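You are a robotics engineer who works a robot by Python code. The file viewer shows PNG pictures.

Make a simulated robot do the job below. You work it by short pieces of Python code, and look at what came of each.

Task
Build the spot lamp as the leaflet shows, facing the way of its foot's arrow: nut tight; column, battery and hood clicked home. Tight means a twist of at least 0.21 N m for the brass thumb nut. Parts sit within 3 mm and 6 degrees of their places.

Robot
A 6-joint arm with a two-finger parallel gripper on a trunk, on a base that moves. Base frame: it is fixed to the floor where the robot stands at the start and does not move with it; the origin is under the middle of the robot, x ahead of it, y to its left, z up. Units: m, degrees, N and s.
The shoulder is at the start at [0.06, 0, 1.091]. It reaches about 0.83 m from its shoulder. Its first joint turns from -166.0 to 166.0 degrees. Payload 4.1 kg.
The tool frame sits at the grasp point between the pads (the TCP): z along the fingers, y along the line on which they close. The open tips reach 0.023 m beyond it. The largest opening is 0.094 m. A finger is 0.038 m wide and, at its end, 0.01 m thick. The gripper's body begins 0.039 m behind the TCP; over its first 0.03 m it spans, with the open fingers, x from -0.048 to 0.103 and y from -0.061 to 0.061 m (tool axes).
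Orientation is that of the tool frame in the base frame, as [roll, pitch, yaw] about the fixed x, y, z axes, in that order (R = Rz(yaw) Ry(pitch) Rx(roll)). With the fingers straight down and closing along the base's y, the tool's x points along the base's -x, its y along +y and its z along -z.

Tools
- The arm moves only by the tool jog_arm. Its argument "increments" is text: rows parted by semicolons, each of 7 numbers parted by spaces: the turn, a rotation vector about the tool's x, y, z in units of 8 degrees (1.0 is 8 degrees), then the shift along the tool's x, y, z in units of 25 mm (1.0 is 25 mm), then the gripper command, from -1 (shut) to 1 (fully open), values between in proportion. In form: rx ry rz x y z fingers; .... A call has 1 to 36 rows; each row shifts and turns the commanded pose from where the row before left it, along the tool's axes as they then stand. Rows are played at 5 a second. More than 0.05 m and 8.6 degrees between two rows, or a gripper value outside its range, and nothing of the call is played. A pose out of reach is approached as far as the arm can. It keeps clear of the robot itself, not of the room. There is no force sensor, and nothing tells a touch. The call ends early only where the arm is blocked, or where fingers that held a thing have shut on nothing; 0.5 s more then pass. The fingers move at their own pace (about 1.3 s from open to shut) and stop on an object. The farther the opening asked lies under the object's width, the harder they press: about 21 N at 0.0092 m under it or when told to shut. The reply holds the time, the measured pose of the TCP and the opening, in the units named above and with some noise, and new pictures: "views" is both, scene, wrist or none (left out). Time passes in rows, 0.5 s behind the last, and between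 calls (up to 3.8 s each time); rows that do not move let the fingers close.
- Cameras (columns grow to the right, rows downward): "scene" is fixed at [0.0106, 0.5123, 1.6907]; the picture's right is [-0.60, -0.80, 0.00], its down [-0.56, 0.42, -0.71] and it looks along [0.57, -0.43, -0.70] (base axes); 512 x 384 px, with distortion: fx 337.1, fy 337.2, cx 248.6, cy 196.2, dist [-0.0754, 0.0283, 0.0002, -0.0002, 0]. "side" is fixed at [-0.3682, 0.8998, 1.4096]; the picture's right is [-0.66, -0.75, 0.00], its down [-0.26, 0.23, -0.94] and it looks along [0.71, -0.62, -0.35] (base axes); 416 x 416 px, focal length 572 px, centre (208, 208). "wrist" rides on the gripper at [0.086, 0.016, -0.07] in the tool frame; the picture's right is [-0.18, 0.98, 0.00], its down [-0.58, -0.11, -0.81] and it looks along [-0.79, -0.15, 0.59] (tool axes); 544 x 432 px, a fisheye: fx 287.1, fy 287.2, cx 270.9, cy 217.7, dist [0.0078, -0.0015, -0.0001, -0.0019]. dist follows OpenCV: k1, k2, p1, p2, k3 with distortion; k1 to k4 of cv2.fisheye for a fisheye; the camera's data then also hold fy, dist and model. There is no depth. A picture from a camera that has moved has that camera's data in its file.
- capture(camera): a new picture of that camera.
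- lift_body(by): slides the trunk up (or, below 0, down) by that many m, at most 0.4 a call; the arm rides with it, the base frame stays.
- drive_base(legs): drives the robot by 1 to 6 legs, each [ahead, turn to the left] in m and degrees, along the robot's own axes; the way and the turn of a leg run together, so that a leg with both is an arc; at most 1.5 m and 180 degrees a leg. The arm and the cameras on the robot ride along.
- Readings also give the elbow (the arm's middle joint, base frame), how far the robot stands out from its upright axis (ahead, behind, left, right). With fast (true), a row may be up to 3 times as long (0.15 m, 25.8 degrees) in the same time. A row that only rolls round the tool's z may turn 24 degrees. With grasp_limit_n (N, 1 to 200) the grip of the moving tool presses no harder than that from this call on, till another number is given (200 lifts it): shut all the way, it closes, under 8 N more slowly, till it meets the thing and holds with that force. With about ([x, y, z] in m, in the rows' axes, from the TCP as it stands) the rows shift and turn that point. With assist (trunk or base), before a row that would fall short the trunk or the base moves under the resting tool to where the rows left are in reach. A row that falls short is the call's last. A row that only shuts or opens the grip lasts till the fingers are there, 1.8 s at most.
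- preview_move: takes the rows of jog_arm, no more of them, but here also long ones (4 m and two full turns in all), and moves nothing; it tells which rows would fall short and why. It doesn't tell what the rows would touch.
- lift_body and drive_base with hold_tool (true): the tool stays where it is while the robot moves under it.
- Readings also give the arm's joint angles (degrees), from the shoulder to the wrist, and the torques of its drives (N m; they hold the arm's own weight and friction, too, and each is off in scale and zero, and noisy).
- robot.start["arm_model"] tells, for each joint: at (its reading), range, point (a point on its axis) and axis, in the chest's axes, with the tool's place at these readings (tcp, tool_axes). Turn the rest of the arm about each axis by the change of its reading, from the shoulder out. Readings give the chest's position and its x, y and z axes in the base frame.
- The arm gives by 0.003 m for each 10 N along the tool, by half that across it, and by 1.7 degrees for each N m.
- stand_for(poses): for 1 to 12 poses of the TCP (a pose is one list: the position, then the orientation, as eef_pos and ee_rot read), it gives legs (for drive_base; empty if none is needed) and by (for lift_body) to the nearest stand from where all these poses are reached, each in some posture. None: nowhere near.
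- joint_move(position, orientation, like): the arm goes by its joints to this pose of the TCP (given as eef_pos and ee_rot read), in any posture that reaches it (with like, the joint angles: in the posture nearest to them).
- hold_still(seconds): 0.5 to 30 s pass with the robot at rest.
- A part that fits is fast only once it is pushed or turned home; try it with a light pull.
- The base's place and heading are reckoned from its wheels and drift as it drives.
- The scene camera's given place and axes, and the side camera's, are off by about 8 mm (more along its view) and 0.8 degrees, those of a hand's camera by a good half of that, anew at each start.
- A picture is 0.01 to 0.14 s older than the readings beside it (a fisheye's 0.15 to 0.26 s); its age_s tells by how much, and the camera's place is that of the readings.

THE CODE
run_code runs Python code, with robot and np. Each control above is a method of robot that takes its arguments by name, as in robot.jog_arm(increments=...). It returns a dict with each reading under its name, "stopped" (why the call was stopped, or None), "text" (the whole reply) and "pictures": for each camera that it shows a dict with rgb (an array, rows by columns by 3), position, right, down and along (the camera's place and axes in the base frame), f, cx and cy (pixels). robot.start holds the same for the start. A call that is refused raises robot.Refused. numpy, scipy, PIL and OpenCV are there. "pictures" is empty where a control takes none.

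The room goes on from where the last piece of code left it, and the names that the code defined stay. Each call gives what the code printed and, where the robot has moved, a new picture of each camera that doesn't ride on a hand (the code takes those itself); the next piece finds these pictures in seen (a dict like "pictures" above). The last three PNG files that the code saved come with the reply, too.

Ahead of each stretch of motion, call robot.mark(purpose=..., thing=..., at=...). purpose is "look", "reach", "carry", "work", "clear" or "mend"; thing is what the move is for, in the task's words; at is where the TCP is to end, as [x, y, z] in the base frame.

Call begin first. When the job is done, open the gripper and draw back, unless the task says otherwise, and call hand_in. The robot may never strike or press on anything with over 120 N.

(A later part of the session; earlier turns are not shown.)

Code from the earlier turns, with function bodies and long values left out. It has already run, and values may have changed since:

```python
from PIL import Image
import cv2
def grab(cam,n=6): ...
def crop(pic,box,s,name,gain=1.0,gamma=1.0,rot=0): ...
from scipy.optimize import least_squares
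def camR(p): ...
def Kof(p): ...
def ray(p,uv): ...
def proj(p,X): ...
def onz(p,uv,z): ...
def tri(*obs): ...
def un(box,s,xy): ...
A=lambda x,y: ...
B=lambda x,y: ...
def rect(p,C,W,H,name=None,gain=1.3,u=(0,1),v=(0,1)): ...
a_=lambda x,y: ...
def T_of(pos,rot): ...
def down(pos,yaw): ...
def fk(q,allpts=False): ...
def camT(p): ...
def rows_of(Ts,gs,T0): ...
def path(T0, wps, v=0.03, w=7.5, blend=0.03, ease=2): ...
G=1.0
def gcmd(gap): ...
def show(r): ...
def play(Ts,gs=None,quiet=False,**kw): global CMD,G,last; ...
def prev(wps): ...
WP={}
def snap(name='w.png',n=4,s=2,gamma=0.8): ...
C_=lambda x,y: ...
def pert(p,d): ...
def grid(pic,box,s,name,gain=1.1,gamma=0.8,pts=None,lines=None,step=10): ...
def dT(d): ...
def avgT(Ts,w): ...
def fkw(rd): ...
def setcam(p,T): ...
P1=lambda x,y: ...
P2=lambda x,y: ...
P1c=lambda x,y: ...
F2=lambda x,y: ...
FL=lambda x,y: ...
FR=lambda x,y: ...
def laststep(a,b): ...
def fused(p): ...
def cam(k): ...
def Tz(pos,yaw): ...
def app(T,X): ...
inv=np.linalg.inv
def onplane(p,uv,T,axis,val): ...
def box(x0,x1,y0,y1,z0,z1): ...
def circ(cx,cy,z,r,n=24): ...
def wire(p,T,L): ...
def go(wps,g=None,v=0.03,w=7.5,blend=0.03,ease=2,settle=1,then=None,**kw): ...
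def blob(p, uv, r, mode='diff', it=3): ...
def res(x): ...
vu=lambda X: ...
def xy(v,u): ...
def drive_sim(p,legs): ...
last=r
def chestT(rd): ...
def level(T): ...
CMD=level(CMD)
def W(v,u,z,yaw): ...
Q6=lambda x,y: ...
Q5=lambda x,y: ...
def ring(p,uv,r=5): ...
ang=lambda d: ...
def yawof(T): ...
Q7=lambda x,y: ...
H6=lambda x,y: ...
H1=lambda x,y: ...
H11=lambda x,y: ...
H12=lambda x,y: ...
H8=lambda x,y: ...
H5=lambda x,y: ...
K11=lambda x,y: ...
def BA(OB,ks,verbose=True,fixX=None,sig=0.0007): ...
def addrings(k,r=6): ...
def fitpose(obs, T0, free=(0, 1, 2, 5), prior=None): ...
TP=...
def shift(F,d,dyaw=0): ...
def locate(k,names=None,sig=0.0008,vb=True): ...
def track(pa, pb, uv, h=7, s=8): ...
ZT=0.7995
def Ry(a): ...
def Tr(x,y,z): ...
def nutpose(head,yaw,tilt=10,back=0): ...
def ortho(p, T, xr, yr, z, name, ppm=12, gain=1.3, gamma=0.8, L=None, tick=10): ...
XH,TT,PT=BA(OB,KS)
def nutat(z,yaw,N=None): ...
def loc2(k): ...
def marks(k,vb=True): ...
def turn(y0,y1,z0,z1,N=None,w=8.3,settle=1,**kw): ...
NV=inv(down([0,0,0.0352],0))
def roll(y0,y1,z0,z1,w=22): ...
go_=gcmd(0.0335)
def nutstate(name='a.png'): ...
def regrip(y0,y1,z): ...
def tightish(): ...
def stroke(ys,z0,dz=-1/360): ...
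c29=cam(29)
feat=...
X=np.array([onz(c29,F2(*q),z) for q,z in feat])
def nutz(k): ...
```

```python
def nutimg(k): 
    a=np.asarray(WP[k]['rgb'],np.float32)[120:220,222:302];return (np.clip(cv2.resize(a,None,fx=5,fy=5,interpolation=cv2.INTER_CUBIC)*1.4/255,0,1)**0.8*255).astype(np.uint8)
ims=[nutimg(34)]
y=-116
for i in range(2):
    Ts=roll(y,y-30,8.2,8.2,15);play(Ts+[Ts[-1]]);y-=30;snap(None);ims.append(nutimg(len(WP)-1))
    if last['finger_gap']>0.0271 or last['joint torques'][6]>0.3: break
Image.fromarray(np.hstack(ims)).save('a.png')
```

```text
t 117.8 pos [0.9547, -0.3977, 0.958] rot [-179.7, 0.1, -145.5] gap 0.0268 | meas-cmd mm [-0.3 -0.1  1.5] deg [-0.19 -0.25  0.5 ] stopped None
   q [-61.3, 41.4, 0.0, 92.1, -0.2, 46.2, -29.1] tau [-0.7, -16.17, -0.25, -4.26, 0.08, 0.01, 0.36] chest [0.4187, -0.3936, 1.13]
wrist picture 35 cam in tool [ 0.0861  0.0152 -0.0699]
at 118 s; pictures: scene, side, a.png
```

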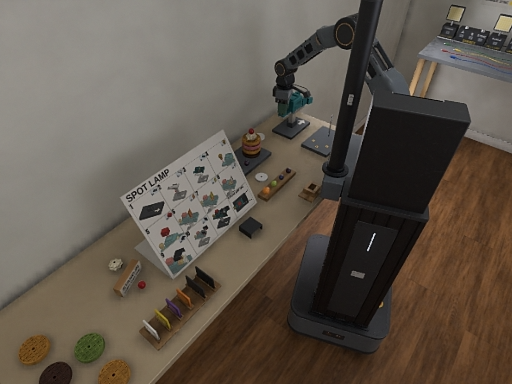

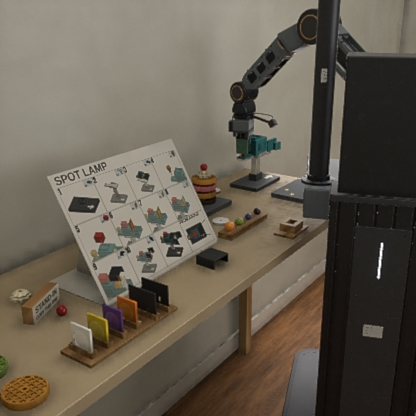

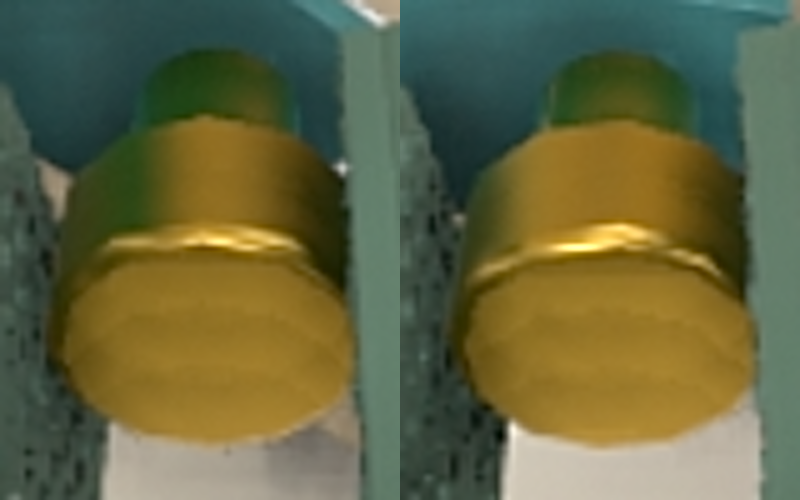

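```python
def phase(k,show=False):
    # turn of the head's twelve facets in the hand, from its outline
    c=setcam(WP[k],XH);p=WP[k];a=np.asarray(p['rgb'],float)
    col=a[195:222,262:266].mean(1);ye=col[:,0]-col[:,2];j=np.argmin(np.diff(ye));z=onplane(c,(263.5,195+j+0.5),NV,0,-0.0133)[2]*1000
    return ortho(c,NV,(-17,26),(-16,16),z,None,7,1.4,L=[[(0,0),(15,0)]]),z
o=[phase(k) for k in(27,29,30,31,32,33,34,35)];print([round(x[1],1) for x in o])
Image.fromarray(np.vstack([np.hstack([x[0] for x in o[:4]]),np.hstack([x[0] for x in o[4:]])])).save('a.png')
Image.fromarray(np.vstack([np.hstack([nutimg(k) for k in ks]) for ks in((30,31,32),(33,34,35))])).save('b.png')
```

```text
[np.float64(31.0), np.float64(31.6), np.float64(31.0), np.float64(31.0), np.float64(31.0), np.float64(31.0), np.float64(28.2), np.float64(28.2)]
at 118 s; pictures: a.png, b.png
```

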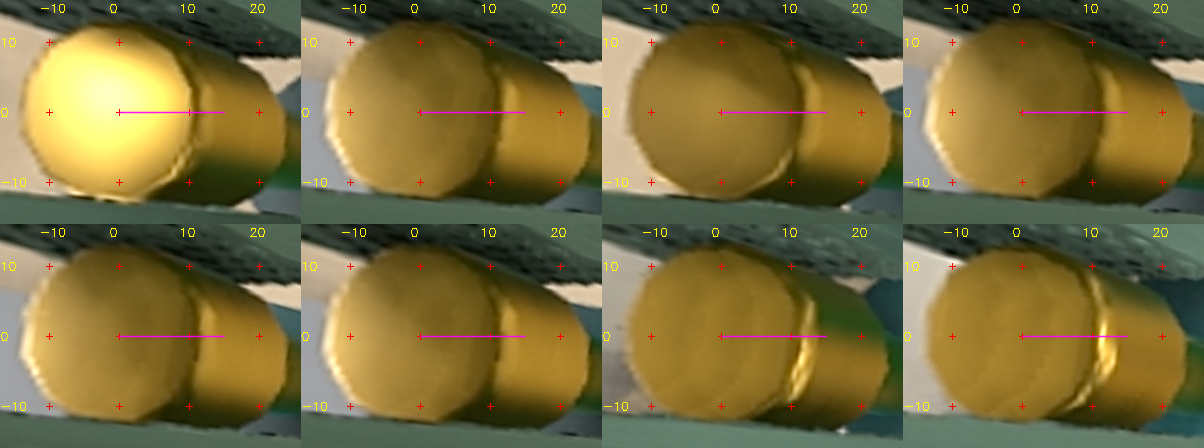

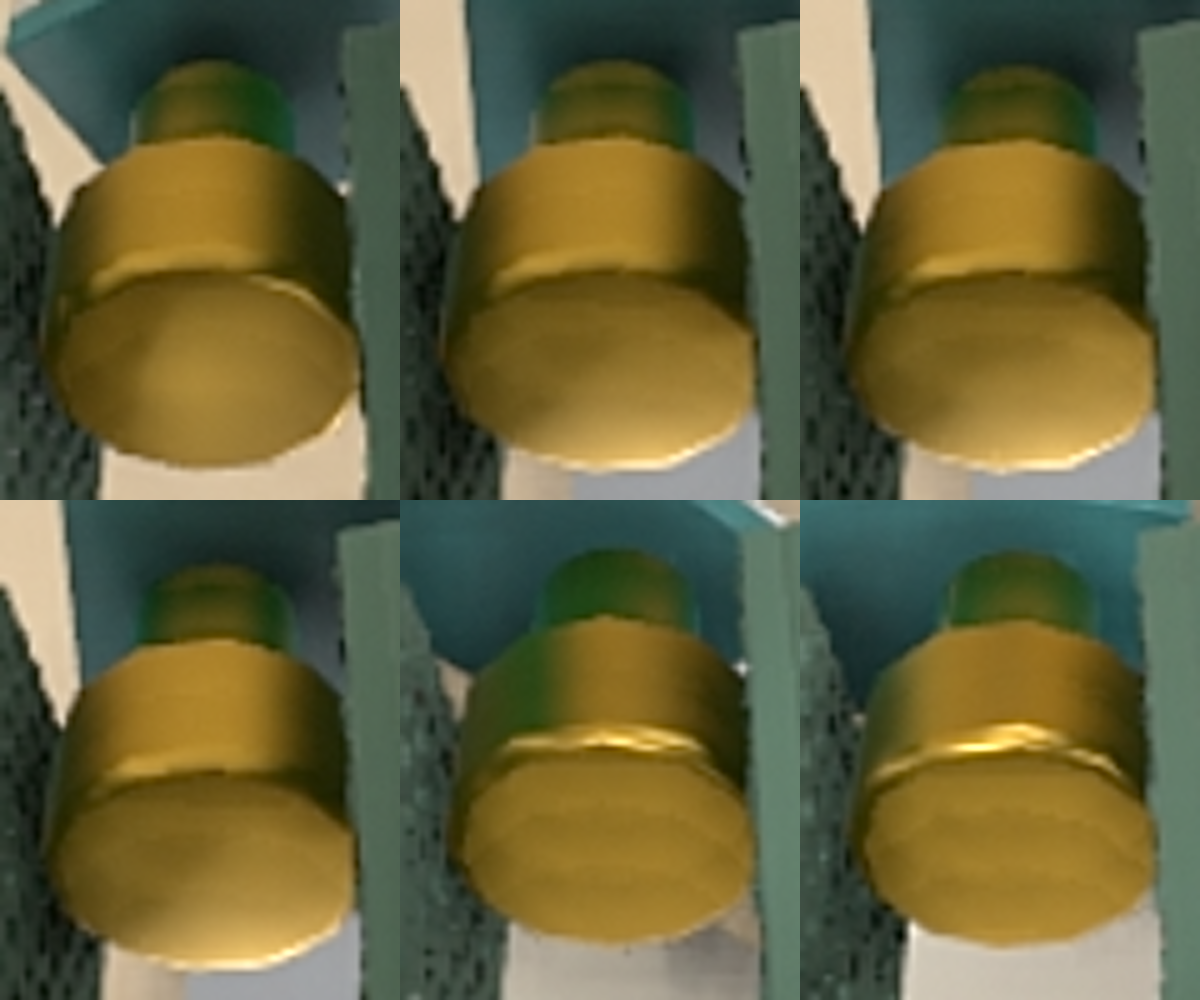

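```python
ims=[nutimg(35)];os_=[phase(35)[0]]
for dy in (25,20):
    Ts=roll(y,y-dy,8.9,8.9,10);play(Ts);y-=dy;snap(None);ims.append(nutimg(len(WP)-1))
Image.fromarray(np.hstack(ims)).save('a.png')
ks=[34,35,36,37]
Image.fromarray(np.vstack([np.hstack([ortho(setcam(WP[k],XH),NV,(-16,16),(-16,16),z,None,10,1.4) for k in ks]) for z in(28.2,14)])).save('b.png')
```

```text
t 119.4 pos [0.956, -0.397, 0.9587] rot [-179.8, -0.1, -170.6] gap 0.0268 | meas-cmd mm [1.  0.6 1.5] deg [-0.21  0.07  0.4 ] stopped None
   q [-61.3, 41.6, 0.0, 91.6, -0.2, 46.9, -3.9] tau [0.07, -17.91, -0.71, -4.73, 0.12, -0.02, 0.16] chest [0.4188, -0.3936, 1.13]
wrist picture 36 cam in tool [ 0.0862  0.0149 -0.0683]
t 120.6 pos [0.9564, -0.3981, 0.9596] rot [179.9, -0.1, 169.5] gap 0.0268 | meas-cmd mm [ 1.4 -0.5  2.4] deg [0.12 0.08 0.5 ] stopped None
   q [-61.2, 41.6, 0.0, 91.4, 0.0, 47.0, 15.7] tau [-0.61, -17.69, -0.36, -5.24, 0.26, 0.06, 0.22] chest [0.4188, -0.3937, 1.13]
wrist picture 37 cam in tool [ 0.0842  0.0159 -0.0694]
at 121 s; pictures: scene, side, a.png, b.png
```

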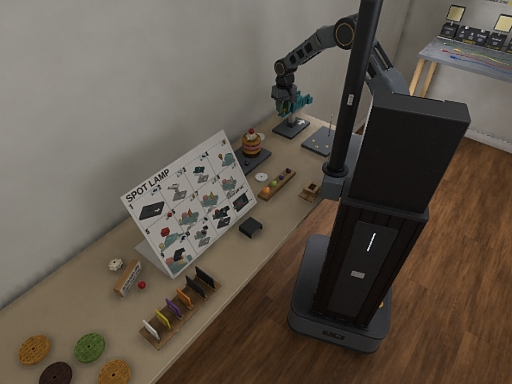

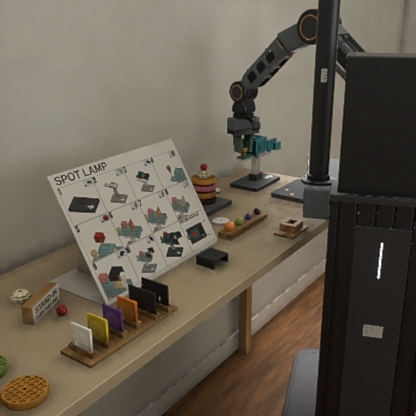

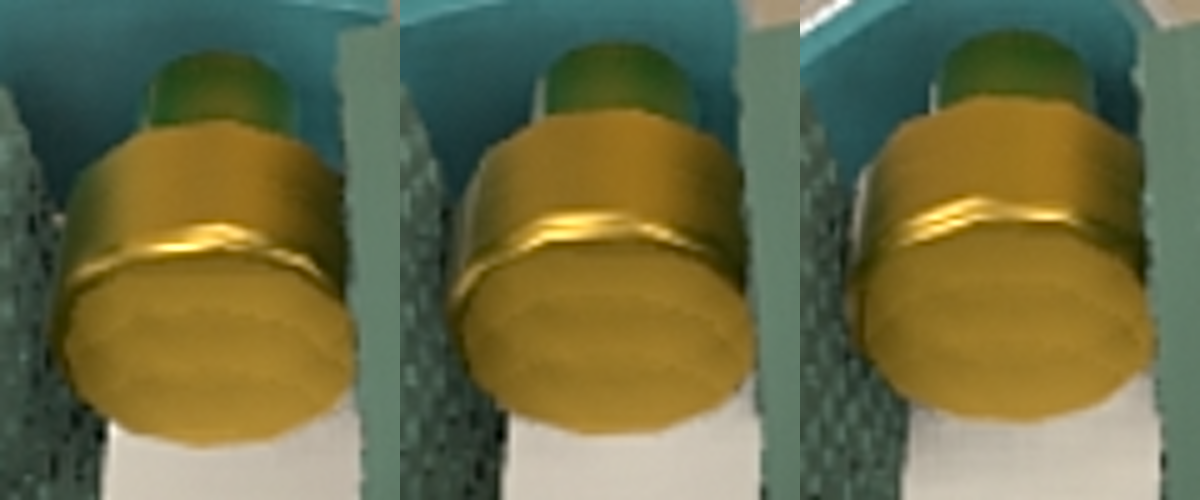

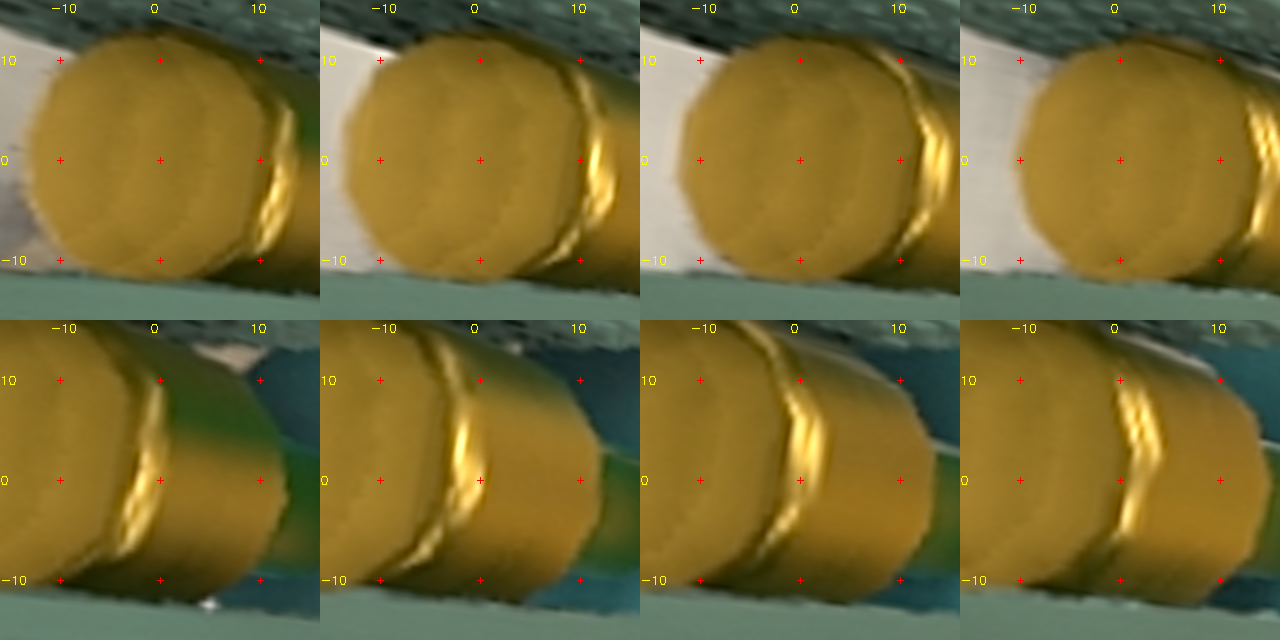

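```python
tq=[]
for i in range(8):
    r=robot.hold_still(seconds=0.5);tq.append(r['joint torques']);print(r['ee_rot'],r['joint angles'][6],r['eef_pos'],r['finger_gap'],r['joint torques'])
last=r;print(np.mean(tq,0),np.std(tq,0));snap('a.png');
```

```text
[179.9, -0.1, 169.4] 15.7 [0.9564, -0.3981, 0.9596] 0.0268 [-0.46, -17.93, -0.71, -5.02, 0.15, -0.06, 0.16]
[179.9, -0.1, 169.4] 15.8 [0.9564, -0.3981, 0.9596] 0.0268 [-0.75, -18.24, -0.47, -4.48, 0.15, -0.1, 0.13]
[179.9, -0.1, 169.4] 15.8 [0.9564, -0.3981, 0.9596] 0.0268 [-0.41, -18.08, -0.74, -4.72, 0.19, -0.12, 0.13]
[179.9, -0.1, 169.4] 15.8 [0.9564, -0.3981, 0.9596] 0.0268 [-0.4, -18.27, -0.55, -4.84, 0.17, -0.13, 0.14]
[179.9, -0.1, 169.4] 15.8 [0.9564, -0.3981, 0.9596] 0.0268 [-0.82, -18.48, -0.54, -4.64, 0.19, -0.06, 0.18]
[179.9, -0.1, 169.4] 15.8 [0.9564, -0.3981, 0.9596] 0.0268 [-0.61, -18.33, -0.5, -4.82, 0.22, -0.17, 0.09]
[179.9, -0.1, 169.4] 15.8 [0.9564, -0.3981, 0.9596] 0.0268 [-0.36, -17.92, -0.2, -4.94, 0.16, -0.17, 0.18]
[179.9, -0.1, 169.4] 15.8 [0.9564, -0.3981, 0.9596] 0.0268 [-0.36, -18.17, -0.56, -4.68, 0.18, -0.06, 0.14]
[ -0.5212 -18.1775  -0.5337  -4.7675   0.1762  -0.1088   0.1437] [0.1704 0.1818 0.1546 0.1622 0.0223 0.0437 0.0278]
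wrist picture 38 cam in tool [ 0.0842  0.0158 -0.0694]
at 125 s; pictures: scene, side, a.png
```

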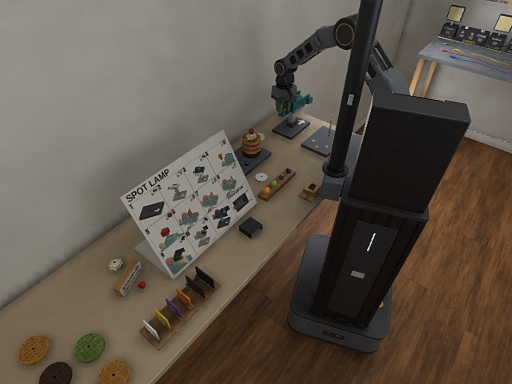

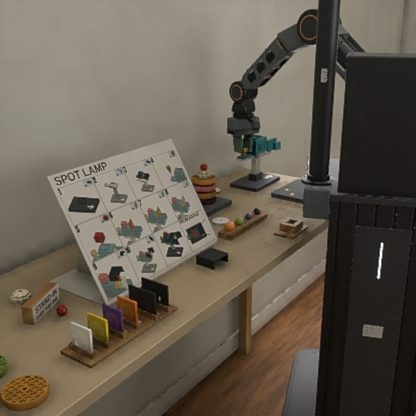

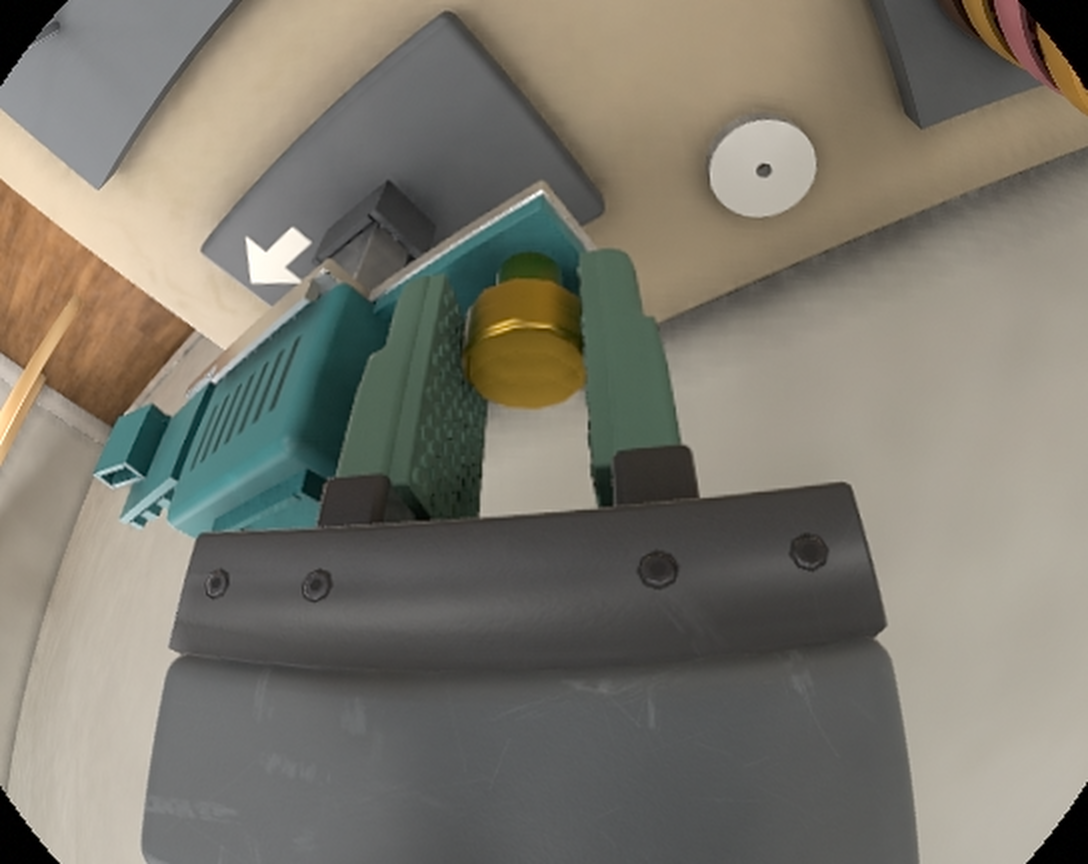

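```python
def creep(dy,n,z):
    global y
    z0=(inv(TP)@CMD@NV)[2,3]*1000
    f=1-(1-np.arange(1,n+1)/n)**2;Ts=[nutat(z0+(z-z0)*a,y-dy*a,NV) for a in f];y-=dy;play(Ts);snap(None);return nutimg(len(WP)-1)
ims=[]
for dy,n in((13,6),(4,4),(4,4)): ims.append(creep(dy,n,8.6))
Image.fromarray(np.hstack(ims)).save('a.png')
```

```text
t 126.1 pos [0.9545, -0.3975, 0.9586] rot [-179.5, 0.1, 156.4] gap 0.0268 | meas-cmd mm [-0.5  0.1  1.7] deg [-0.5   0.11  0.4 ] stopped None
   q [-61.4, 41.5, 0.0, 91.5, -0.6, 47.0, 29.5] tau [-2.08, -16.52, -0.31, -4.46, 0.54, -0.07, 0.28] chest [0.4186, -0.3941, 1.13]
wrist picture 39 cam in tool [ 0.0848  0.0157 -0.0716]
t 127.1 pos [0.954, -0.3981, 0.9606] rot [-179.8, 0.2, 152.5] gap 0.0267 | meas-cmd mm [-1.  -0.5  3.7] deg [-0.27 -0.08  0.5 ] stopped None
   q [-61.4, 41.4, 0.0, 91.8, -0.3, 46.8, 33.1] tau [-1.19, -16.77, -0.67, -4.72, 0.46, -0.26, 0.2] chest [0.4184, -0.394, 1.13]
wrist picture 40 cam in tool [ 0.0835  0.017  -0.0684]
t 127.9 pos [0.9544, -0.3983, 0.9607] rot [-179.8, 0.2, 148.6] gap 0.0267 | meas-cmd mm [-0.6 -0.7  3.8] deg [-0.28 -0.07  0.6 ] stopped None
   q [-61.3, 41.4, 0.0, 91.7, -0.4, 46.9, 37.0] tau [-0.62, -16.53, -0.47, -4.08, 0.41, -0.17, 0.28] chest [0.4186, -0.3937, 1.13]
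wrist picture 41 cam in tool [ 0.0842  0.0165 -0.0691]
at 128 s; pictures: scene, side, a.png
```

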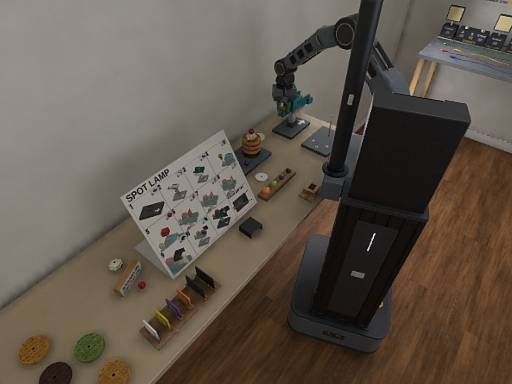

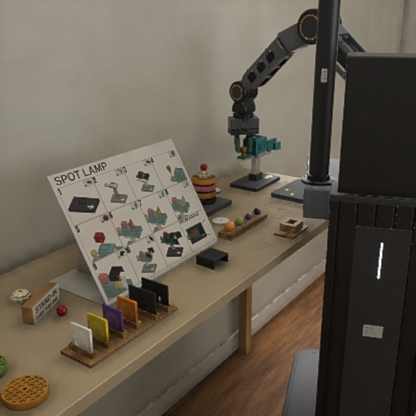

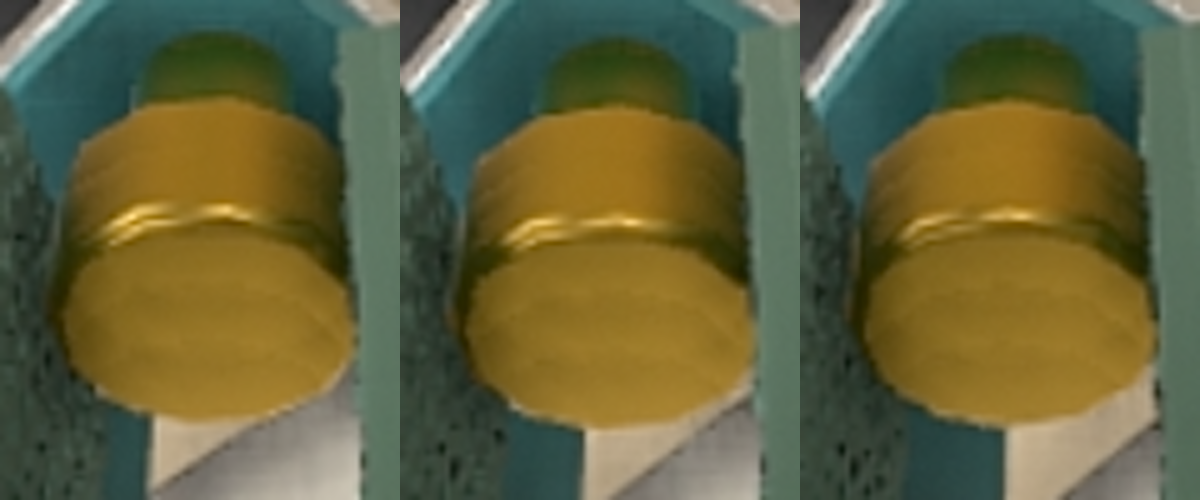

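```python
from scipy.ndimage import map_coordinates
def facet(k):
    c=setcam(WP[k],XH);a=np.asarray(WP[k]['rgb'],float);ye=(a[...,0]-a[...,2])
    col=ye[190:222,262:266].mean(1);j=np.argmin(np.diff(col));z=onplane(c,(263.5,190+j+0.5),NV,0,-0.0133)[2]*1000
    out=[]
    for zz,(a0,a1) in((z-14.2,(-48,48)),(z,(135,225))):
        th=np.radians(np.arange(a0,a1,1.5));rr=np.arange(9,18,0.05)
        P=np.stack([np.outer(np.cos(th),rr),np.outer(np.sin(th),rr),np.full((len(th),len(rr)),zz)],-1)/1000
        uv=proj(c,app(NV,P.reshape(-1,3)));ch_=a[...,0] if a0<0 else ye;v=map_coordinates(ch_,[uv[:,1],uv[:,0]],order=3).reshape(len(th),-1)
        e=rr[np.argmin(np.gradient(v,axis=1),1)];t=th-th.mean()
        A_=np.c_[np.ones_like(th),t,t**2,t**3,np.cos(12*th),np.sin(12*th)];co=np.linalg.lstsq(A_,e,rcond=None)[0]
        out+=[np.degrees(np.arctan2(co[5],co[4]))/12%30,np.hypot(co[4],co[5])]
    return z,out
for k in(29,31,32,33,34,35,36,37,38,39,40,41):
    z,o=facet(k);yw=WP[k]['read']['ee_rot'][2];print(k,'top',round(z,1),'yaw',yw,'phase in hand',np.round(o,2),'world',round((o[0]+yw)%30,1),'tau',WP[k]['read']['joint torques'][6])
```

```text
29 top 31.6 yaw 24.0 phase in hand [14.    0.66 12.41  0.41] world 8.0 tau 0.0
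31 top 31.0 yaw 23.6 phase in hand [15.45  0.35 10.71  0.15] world 9.1 tau 0.15
32 top 31.0 yaw 23.8 phase in hand [15.08  0.34 11.65  0.15] world 8.9 tau 0.15
33 top 31.0 yaw 23.9 phase in hand [17.14  0.41 11.61  0.37] world 11.0 tau 0.11
34 top 28.2 yaw -115.5 phase in hand [21.72  0.19 17.87  0.13] world 26.2 tau 0.18
35 top 28.2 yaw -145.5 phase in hand [14.69  0.19 13.25  0.15] world 19.2 tau 0.36
36 top 27.1 yaw -170.6 phase in hand [14.49  0.24  7.5   0.13] world 23.9 tau 0.16
37 top 25.9 yaw 169.5 phase in hand [25.35  0.1  27.23  0.15] world 14.8 tau 0.22
38 top 25.9 yaw 169.4 phase in hand [25.45  0.05 27.16  0.13] world 14.8 tau 0.14
39 top 25.9 yaw 156.4 phase in hand [14.3   0.26  8.56  0.15] world 20.7 tau 0.28
40 top 26.5 yaw 152.5 phase in hand [16.03  0.15 15.19  0.11] world 18.5 tau 0.2
41 top 25.9 yaw 148.6 phase in hand [19.    0.19 16.55  0.13] world 17.6 tau 0.28
at 128 s; pictures: none, as the robot has not moved
```

```python
robot.mark(purpose='clear',thing='brass thumb nut',at=list(CMD[:3,3]+[0,0,0.05]))
play([CMD.copy()],[go_]);snap(None)
for q in[(763,170),(100,185)]: pass
print(facet(len(WP)-1))
def tiles(items,name,s=8,h=24,gain=1.3):
    o=[]
    for k,uv in items:
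        x,y=np.round(uv).astype(int);x=int(np.clip(x,h,544-h));y=int(np.clip(y,h,432-h));a=np.asarray(WP[k]['rgb'],np.float32)[y-h:y+h,x-h:x+h]
        o.append((np.clip(cv2.resize(a,None,fx=s,fy=s,interpolation=cv2.INTER_CUBIC)*gain/255,0,1)**0.8*255).astype(np.uint8));print(k,'origin',x-h,y-h)
    Image.fromarray(np.hstack(o)).save(name)
Tb=Tz([0.69,-0.566,ZT],0)
for z,nm in((22,'a.png'),(26,'b.png')):
    Image.fromarray(np.hstack([ortho(cam(k),Tb,(-36,36),(-36,36),z,None,6,1.1) for k in(5,22,27)])).save(nm)
ortho(cam(27),TP,(-52,32),(-32,32),61,'c.png',12);
```

```text
t 128.9 pos [0.9545, -0.3981, 0.9605] rot [-179.8, 0.2, 148.1] gap 0.0337 | meas-cmd mm [-0.5 -0.5  3.6] deg [-0.28 -0.06  0.1 ] stopped None
   q [-61.4, 41.4, 0.0, 91.7, -0.4, 46.9, 37.5] tau [-0.35, -16.29, -0.55, -4.02, 0.11, 0.05, 0.06] chest [0.4187, -0.3936, 1.13]
wrist picture 42 cam in tool [ 0.0843  0.0188 -0.0695]
(np.float64(26.48077622145628), [np.float64(20.788655460959525), np.float64(0.19884483400849243), np.float64(16.139795697349157), np.float64(0.16414046559859444)])
at 129 s; pictures: scene, side, a.png, b.png, c.png
```

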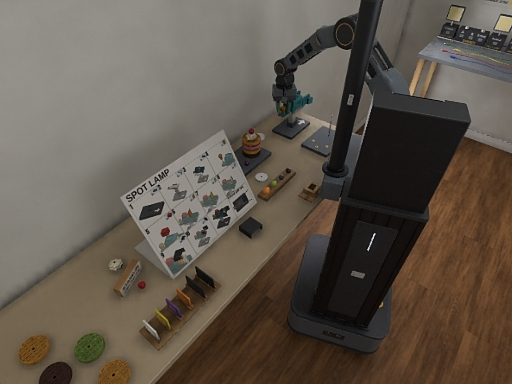

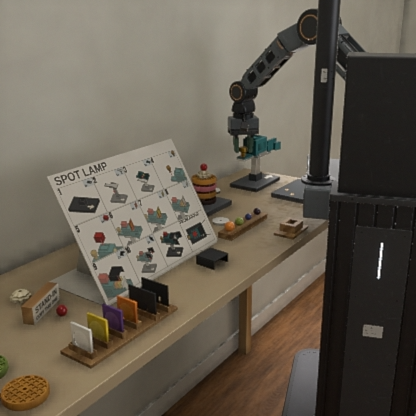

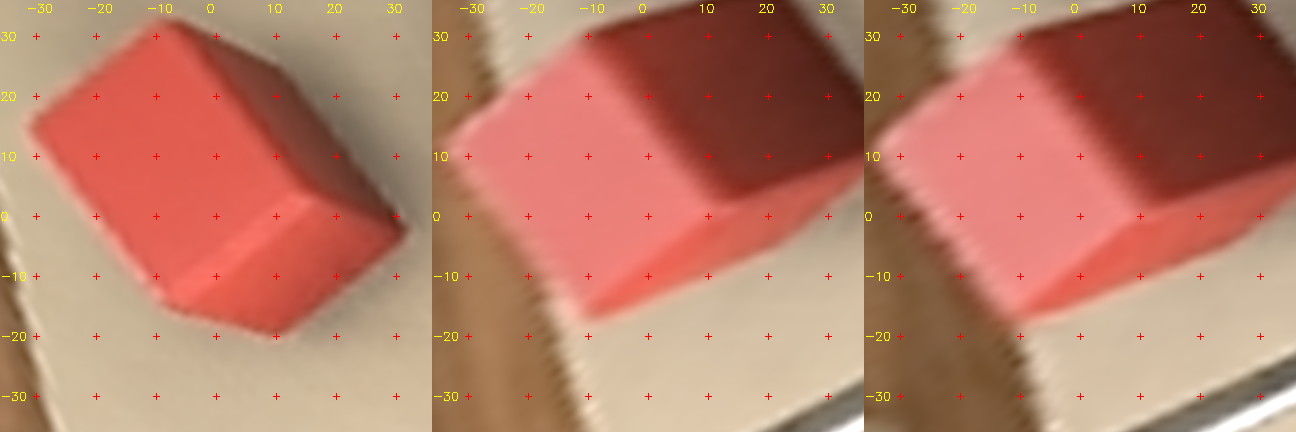

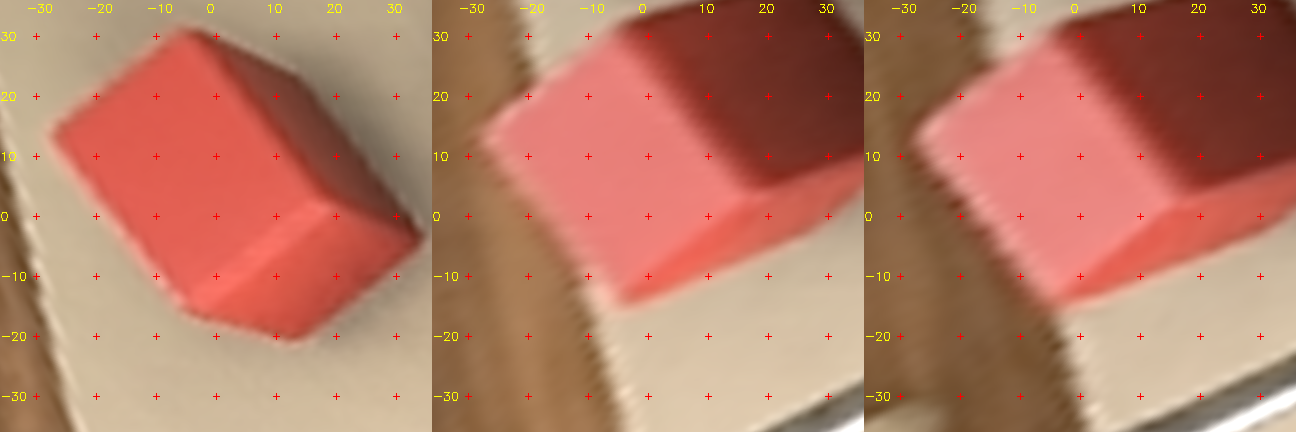

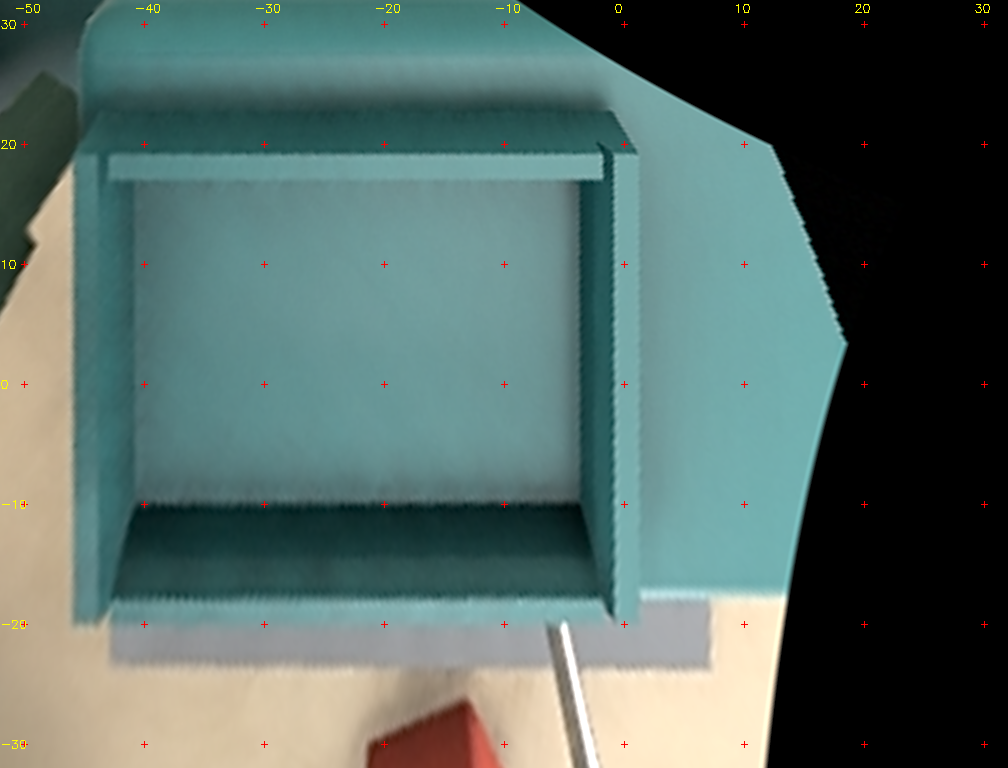

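```python
CMD[2,3]+=0.0025
bt=np.array([0.6855,-0.558,ZT])
wps=[down(CMD[:3,3]+[0,0,0.06],yawof(CMD)+3),down([0.74,-0.525,1.0],-150),down(bt+[0.004,0.002,0.135],-143),down(bt+[0,0,0.085],-143)]
prev(wps)
robot.mark(purpose='reach',thing='battery',at=list(bt+[0,0,0.034]))
Ts=path(CMD,wps,blend=0.03);gs=[G]*3+[gcmd(0.062)]*(len(Ts)-2);play(Ts+[Ts[-1]],gs);snap('a.png');k=len(WP)-1;marks(k)
Tb=Tz(bt,-143);ortho(cam(k),Tb,(-30,40),(-30,30),25,'b.png',12,1.1,L=box(-16,16,-20,20,0,0));
```

```text
every row is in reach
t 133.1 pos [0.6818, -0.5597, 0.8848] rot [-179.9, 0.1, -142.9] gap 0.0618 | meas-cmd mm [-3.7 -1.7  0.3] deg [-0.02 -0.14  0.1 ] stopped None
   q [-29.5, 27.3, 0.0, 145.0, 0.2, 7.5, -63.7] tau [-0.32, -10.29, -0.5, -1.55, 0.07, 0.01, 0.05] chest [0.4186, -0.3937, 1.13]
wrist picture 43 cam in tool [ 0.0842  0.0144 -0.0711]
[]
at 133 s; pictures: scene, side, a.png, b.png
```

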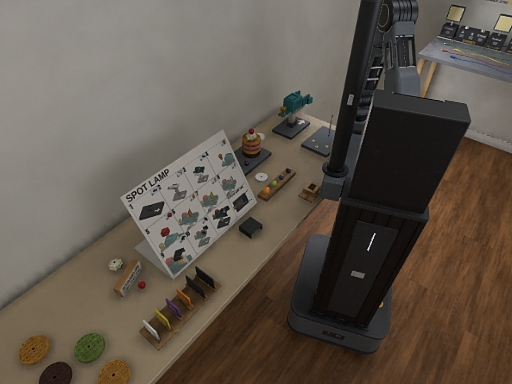

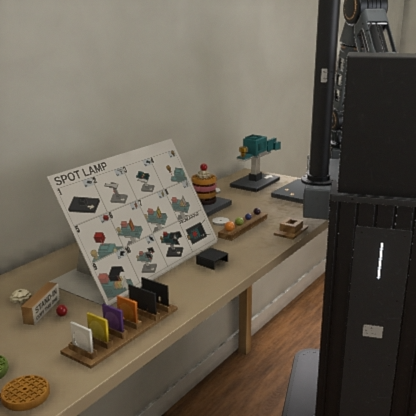

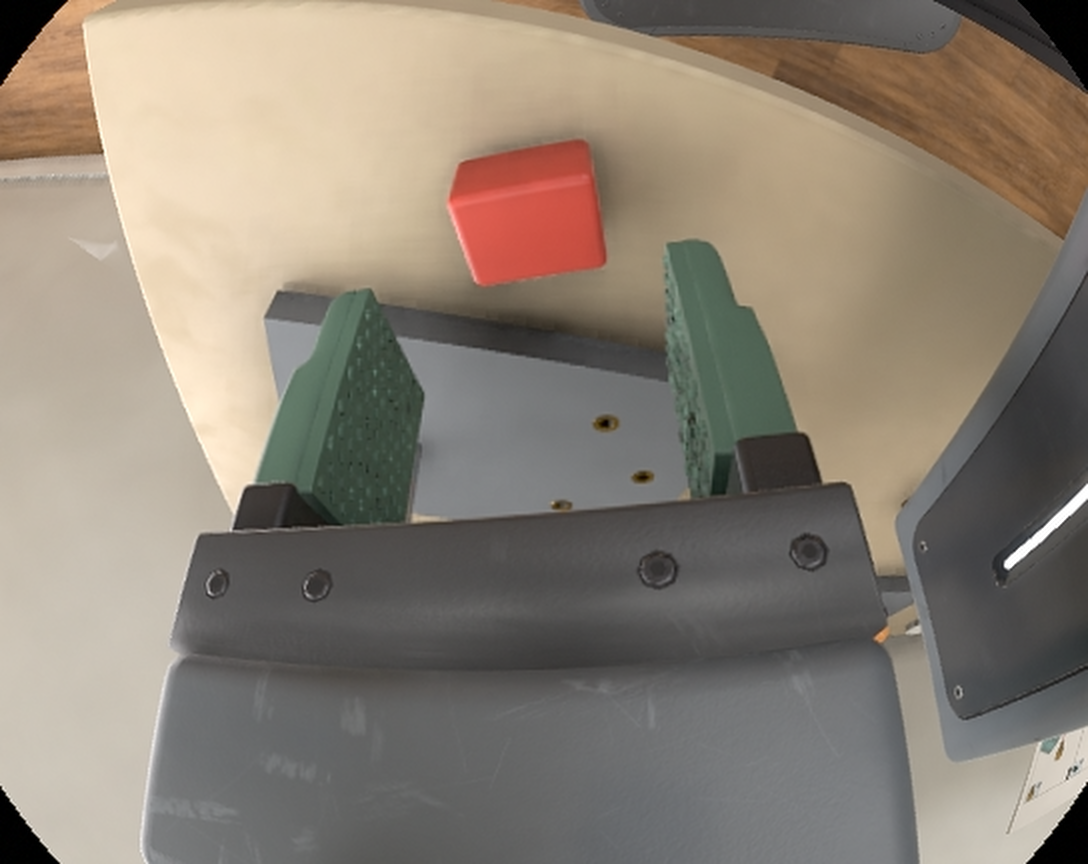

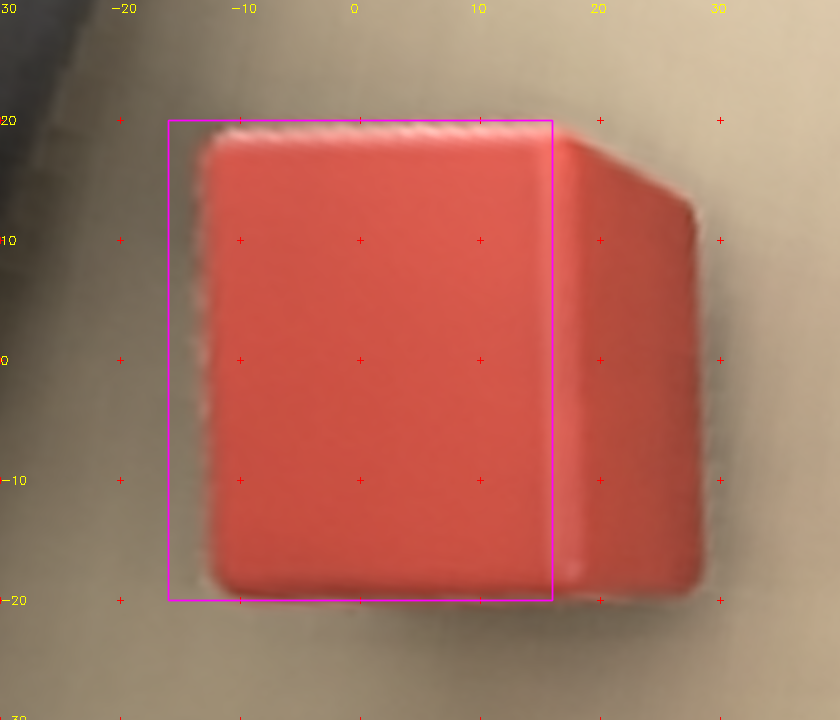

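```python
Tb=Tb@Tz([0.0026,-0.0003,0],1.2);e=TT[43][:3,3]-CMD[:3,3];print('act-cmd',e*1000,'battery-act',(Tb[:3,3]-TT[43][:3,3])*1000)
go(down(Tb[:3,3]+[0,0,0.0345]-0.6*e,-141.9),v=0.02,then=-1);snap('a.png');k=len(WP)-1;marks(k);print((TT[k][:3,3]-CMD[:3,3])*1000,'battery in tool',(inv(TT[k])@Tb)[:3,3]*1000)
Ttray=TP@Tz([-0.0223,-0.0001,0.055],-90)
robot.mark(purpose='carry',thing='battery',at=list(Ttray[:3,3]+[0,0,0.034]))
ty=yawof(Ttray)
go([down(bt+[0.006,0.002,0.135],-143),down([0.74,-0.535,1.02],-148),down(Ttray[:3,3]+[-0.03,-0.008,0.085],ty+2),down(Ttray[:3,3]+[0,0,0.034+0.02],ty)],settle=2);snap('b.png');k=len(WP)-1;marks(k)
```

```text
act-cmd [-2.8665 -0.9924  0.7178] battery-act [  0.6095  -0.3327 -85.7178]
t 135.6 pos [0.6849, -0.5585, 0.8338] rot [-179.8, 0.1, -141.9] gap 0.0394 | meas-cmd mm [-0.1  0.2  0.2] deg [-0.1 -0.2 -0. ] stopped None
   q [-29.5, 39.9, 0.0, 141.1, -0.2, -1.2, -64.4] tau [-0.14, -11.24, -0.35, -1.0, 0.08, 0.01, 0.01] chest [0.4186, -0.3937, 1.13]
wrist picture 44 cam in tool [ 0.086   0.0147 -0.0685]
[]
[-0.3931 -0.2591 -1.0175] battery in tool [ 1.3055  0.6763 33.0474]
t 139.7 pos [0.9711, -0.4636, 1.0214] rot [179.8, -0.1, -165.9] gap 0.0393 | meas-cmd mm [ 0.2 -0.8 -0.7] deg [0.17 0.15 0.19] stopped None
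   q [-53.7, 37.6, 0.0, 86.3, 0.2, 56.3, -16.5] tau [0.04, -17.37, -0.28, -4.24, 0.07, -0.05, -0.01] chest [0.4188, -0.3936, 1.13]
wrist picture 45 cam in tool [ 0.0844  0.0154 -0.0701]
[]
at 140 s; pictures: scene, side, a.png, b.png
```

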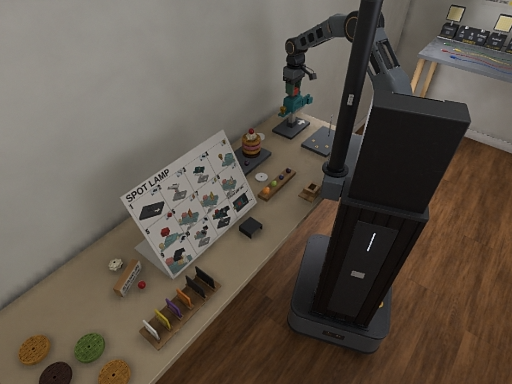

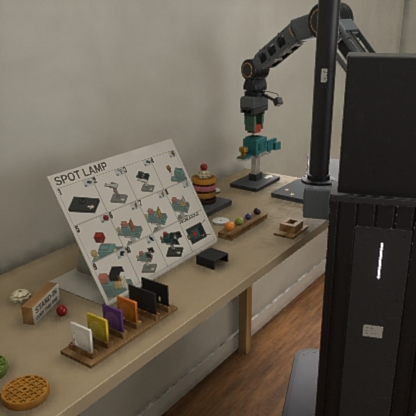

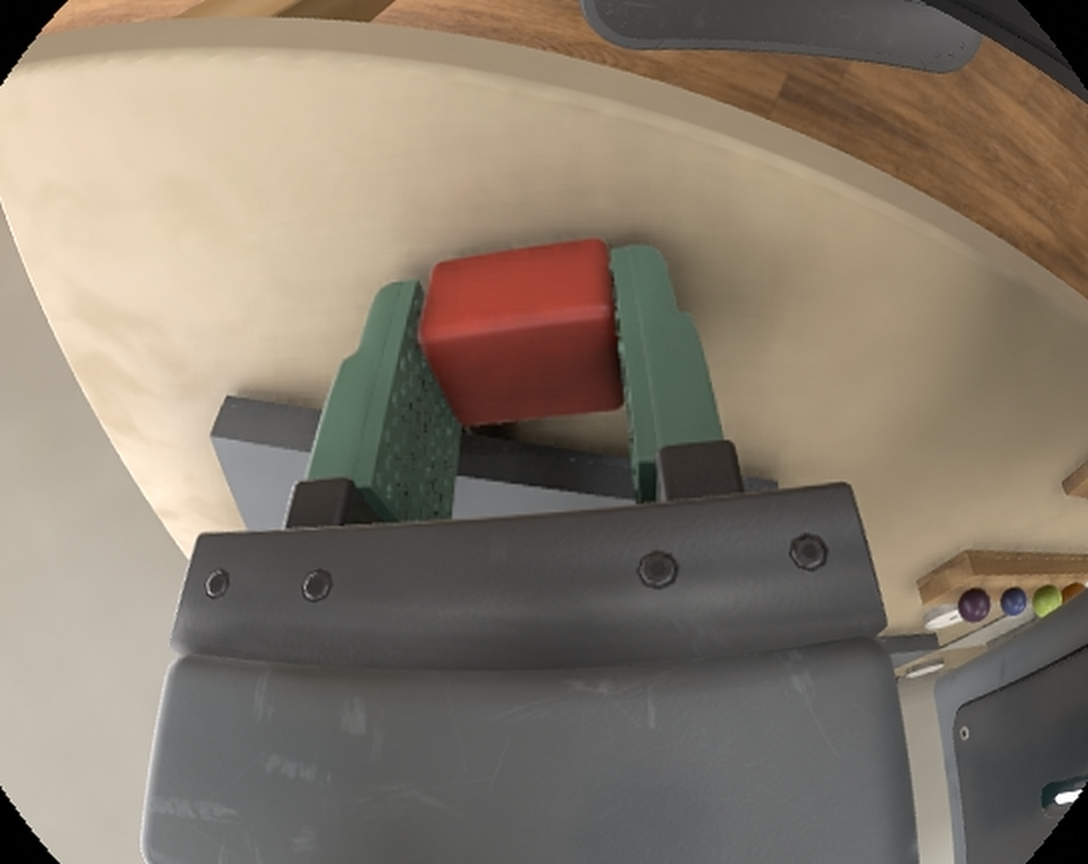

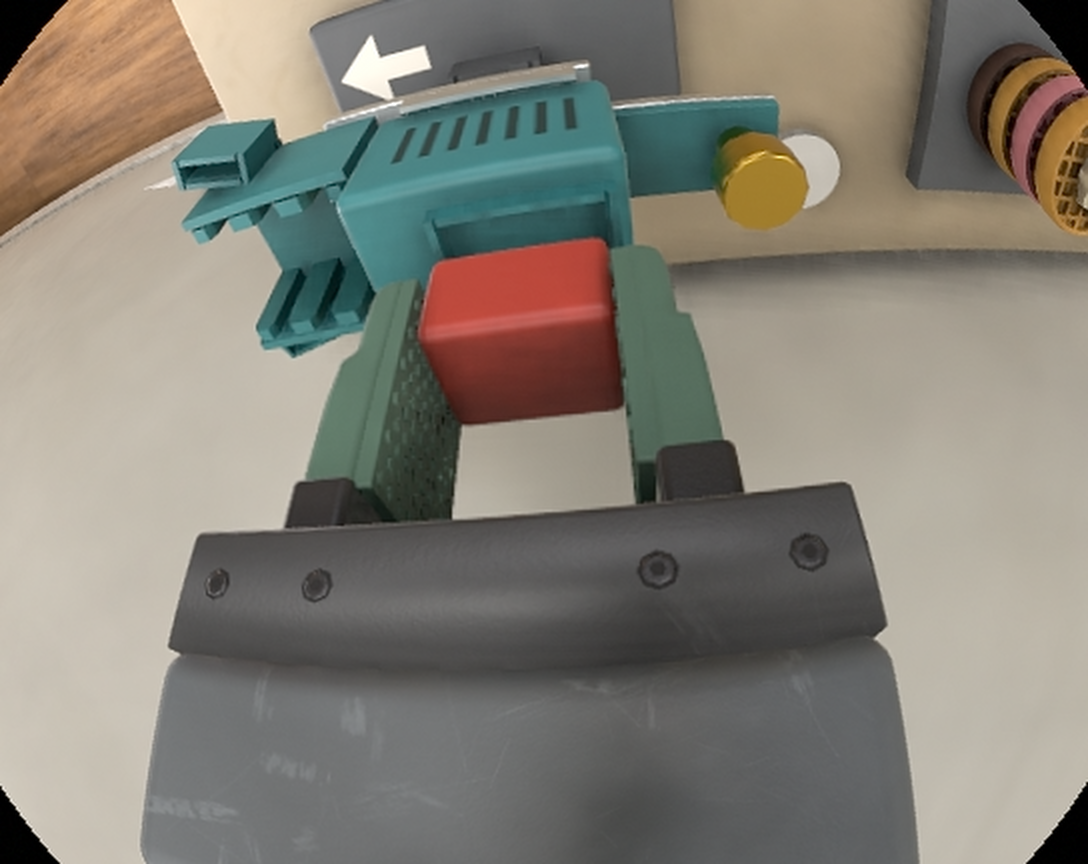

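```python
grid(WP[45],(75,45,205,190),8,'a.png',1.5)
grid(WP[45],(160,5,410,135),5,'b.png',1.3)
BI=inv(down([-0.0013,0,0.033],0))
Image.fromarray(np.hstack([ortho(setcam(WP[45],XH),BI,(-24,24),(-26,26),z,None,12,1.1,L=box(-15.7,15.7,-19.7,19.7,0,0)) for z in(25.5,0.8)])).save('c.png')
```

```text
at 140 s; pictures: a.png, b.png, c.png
```

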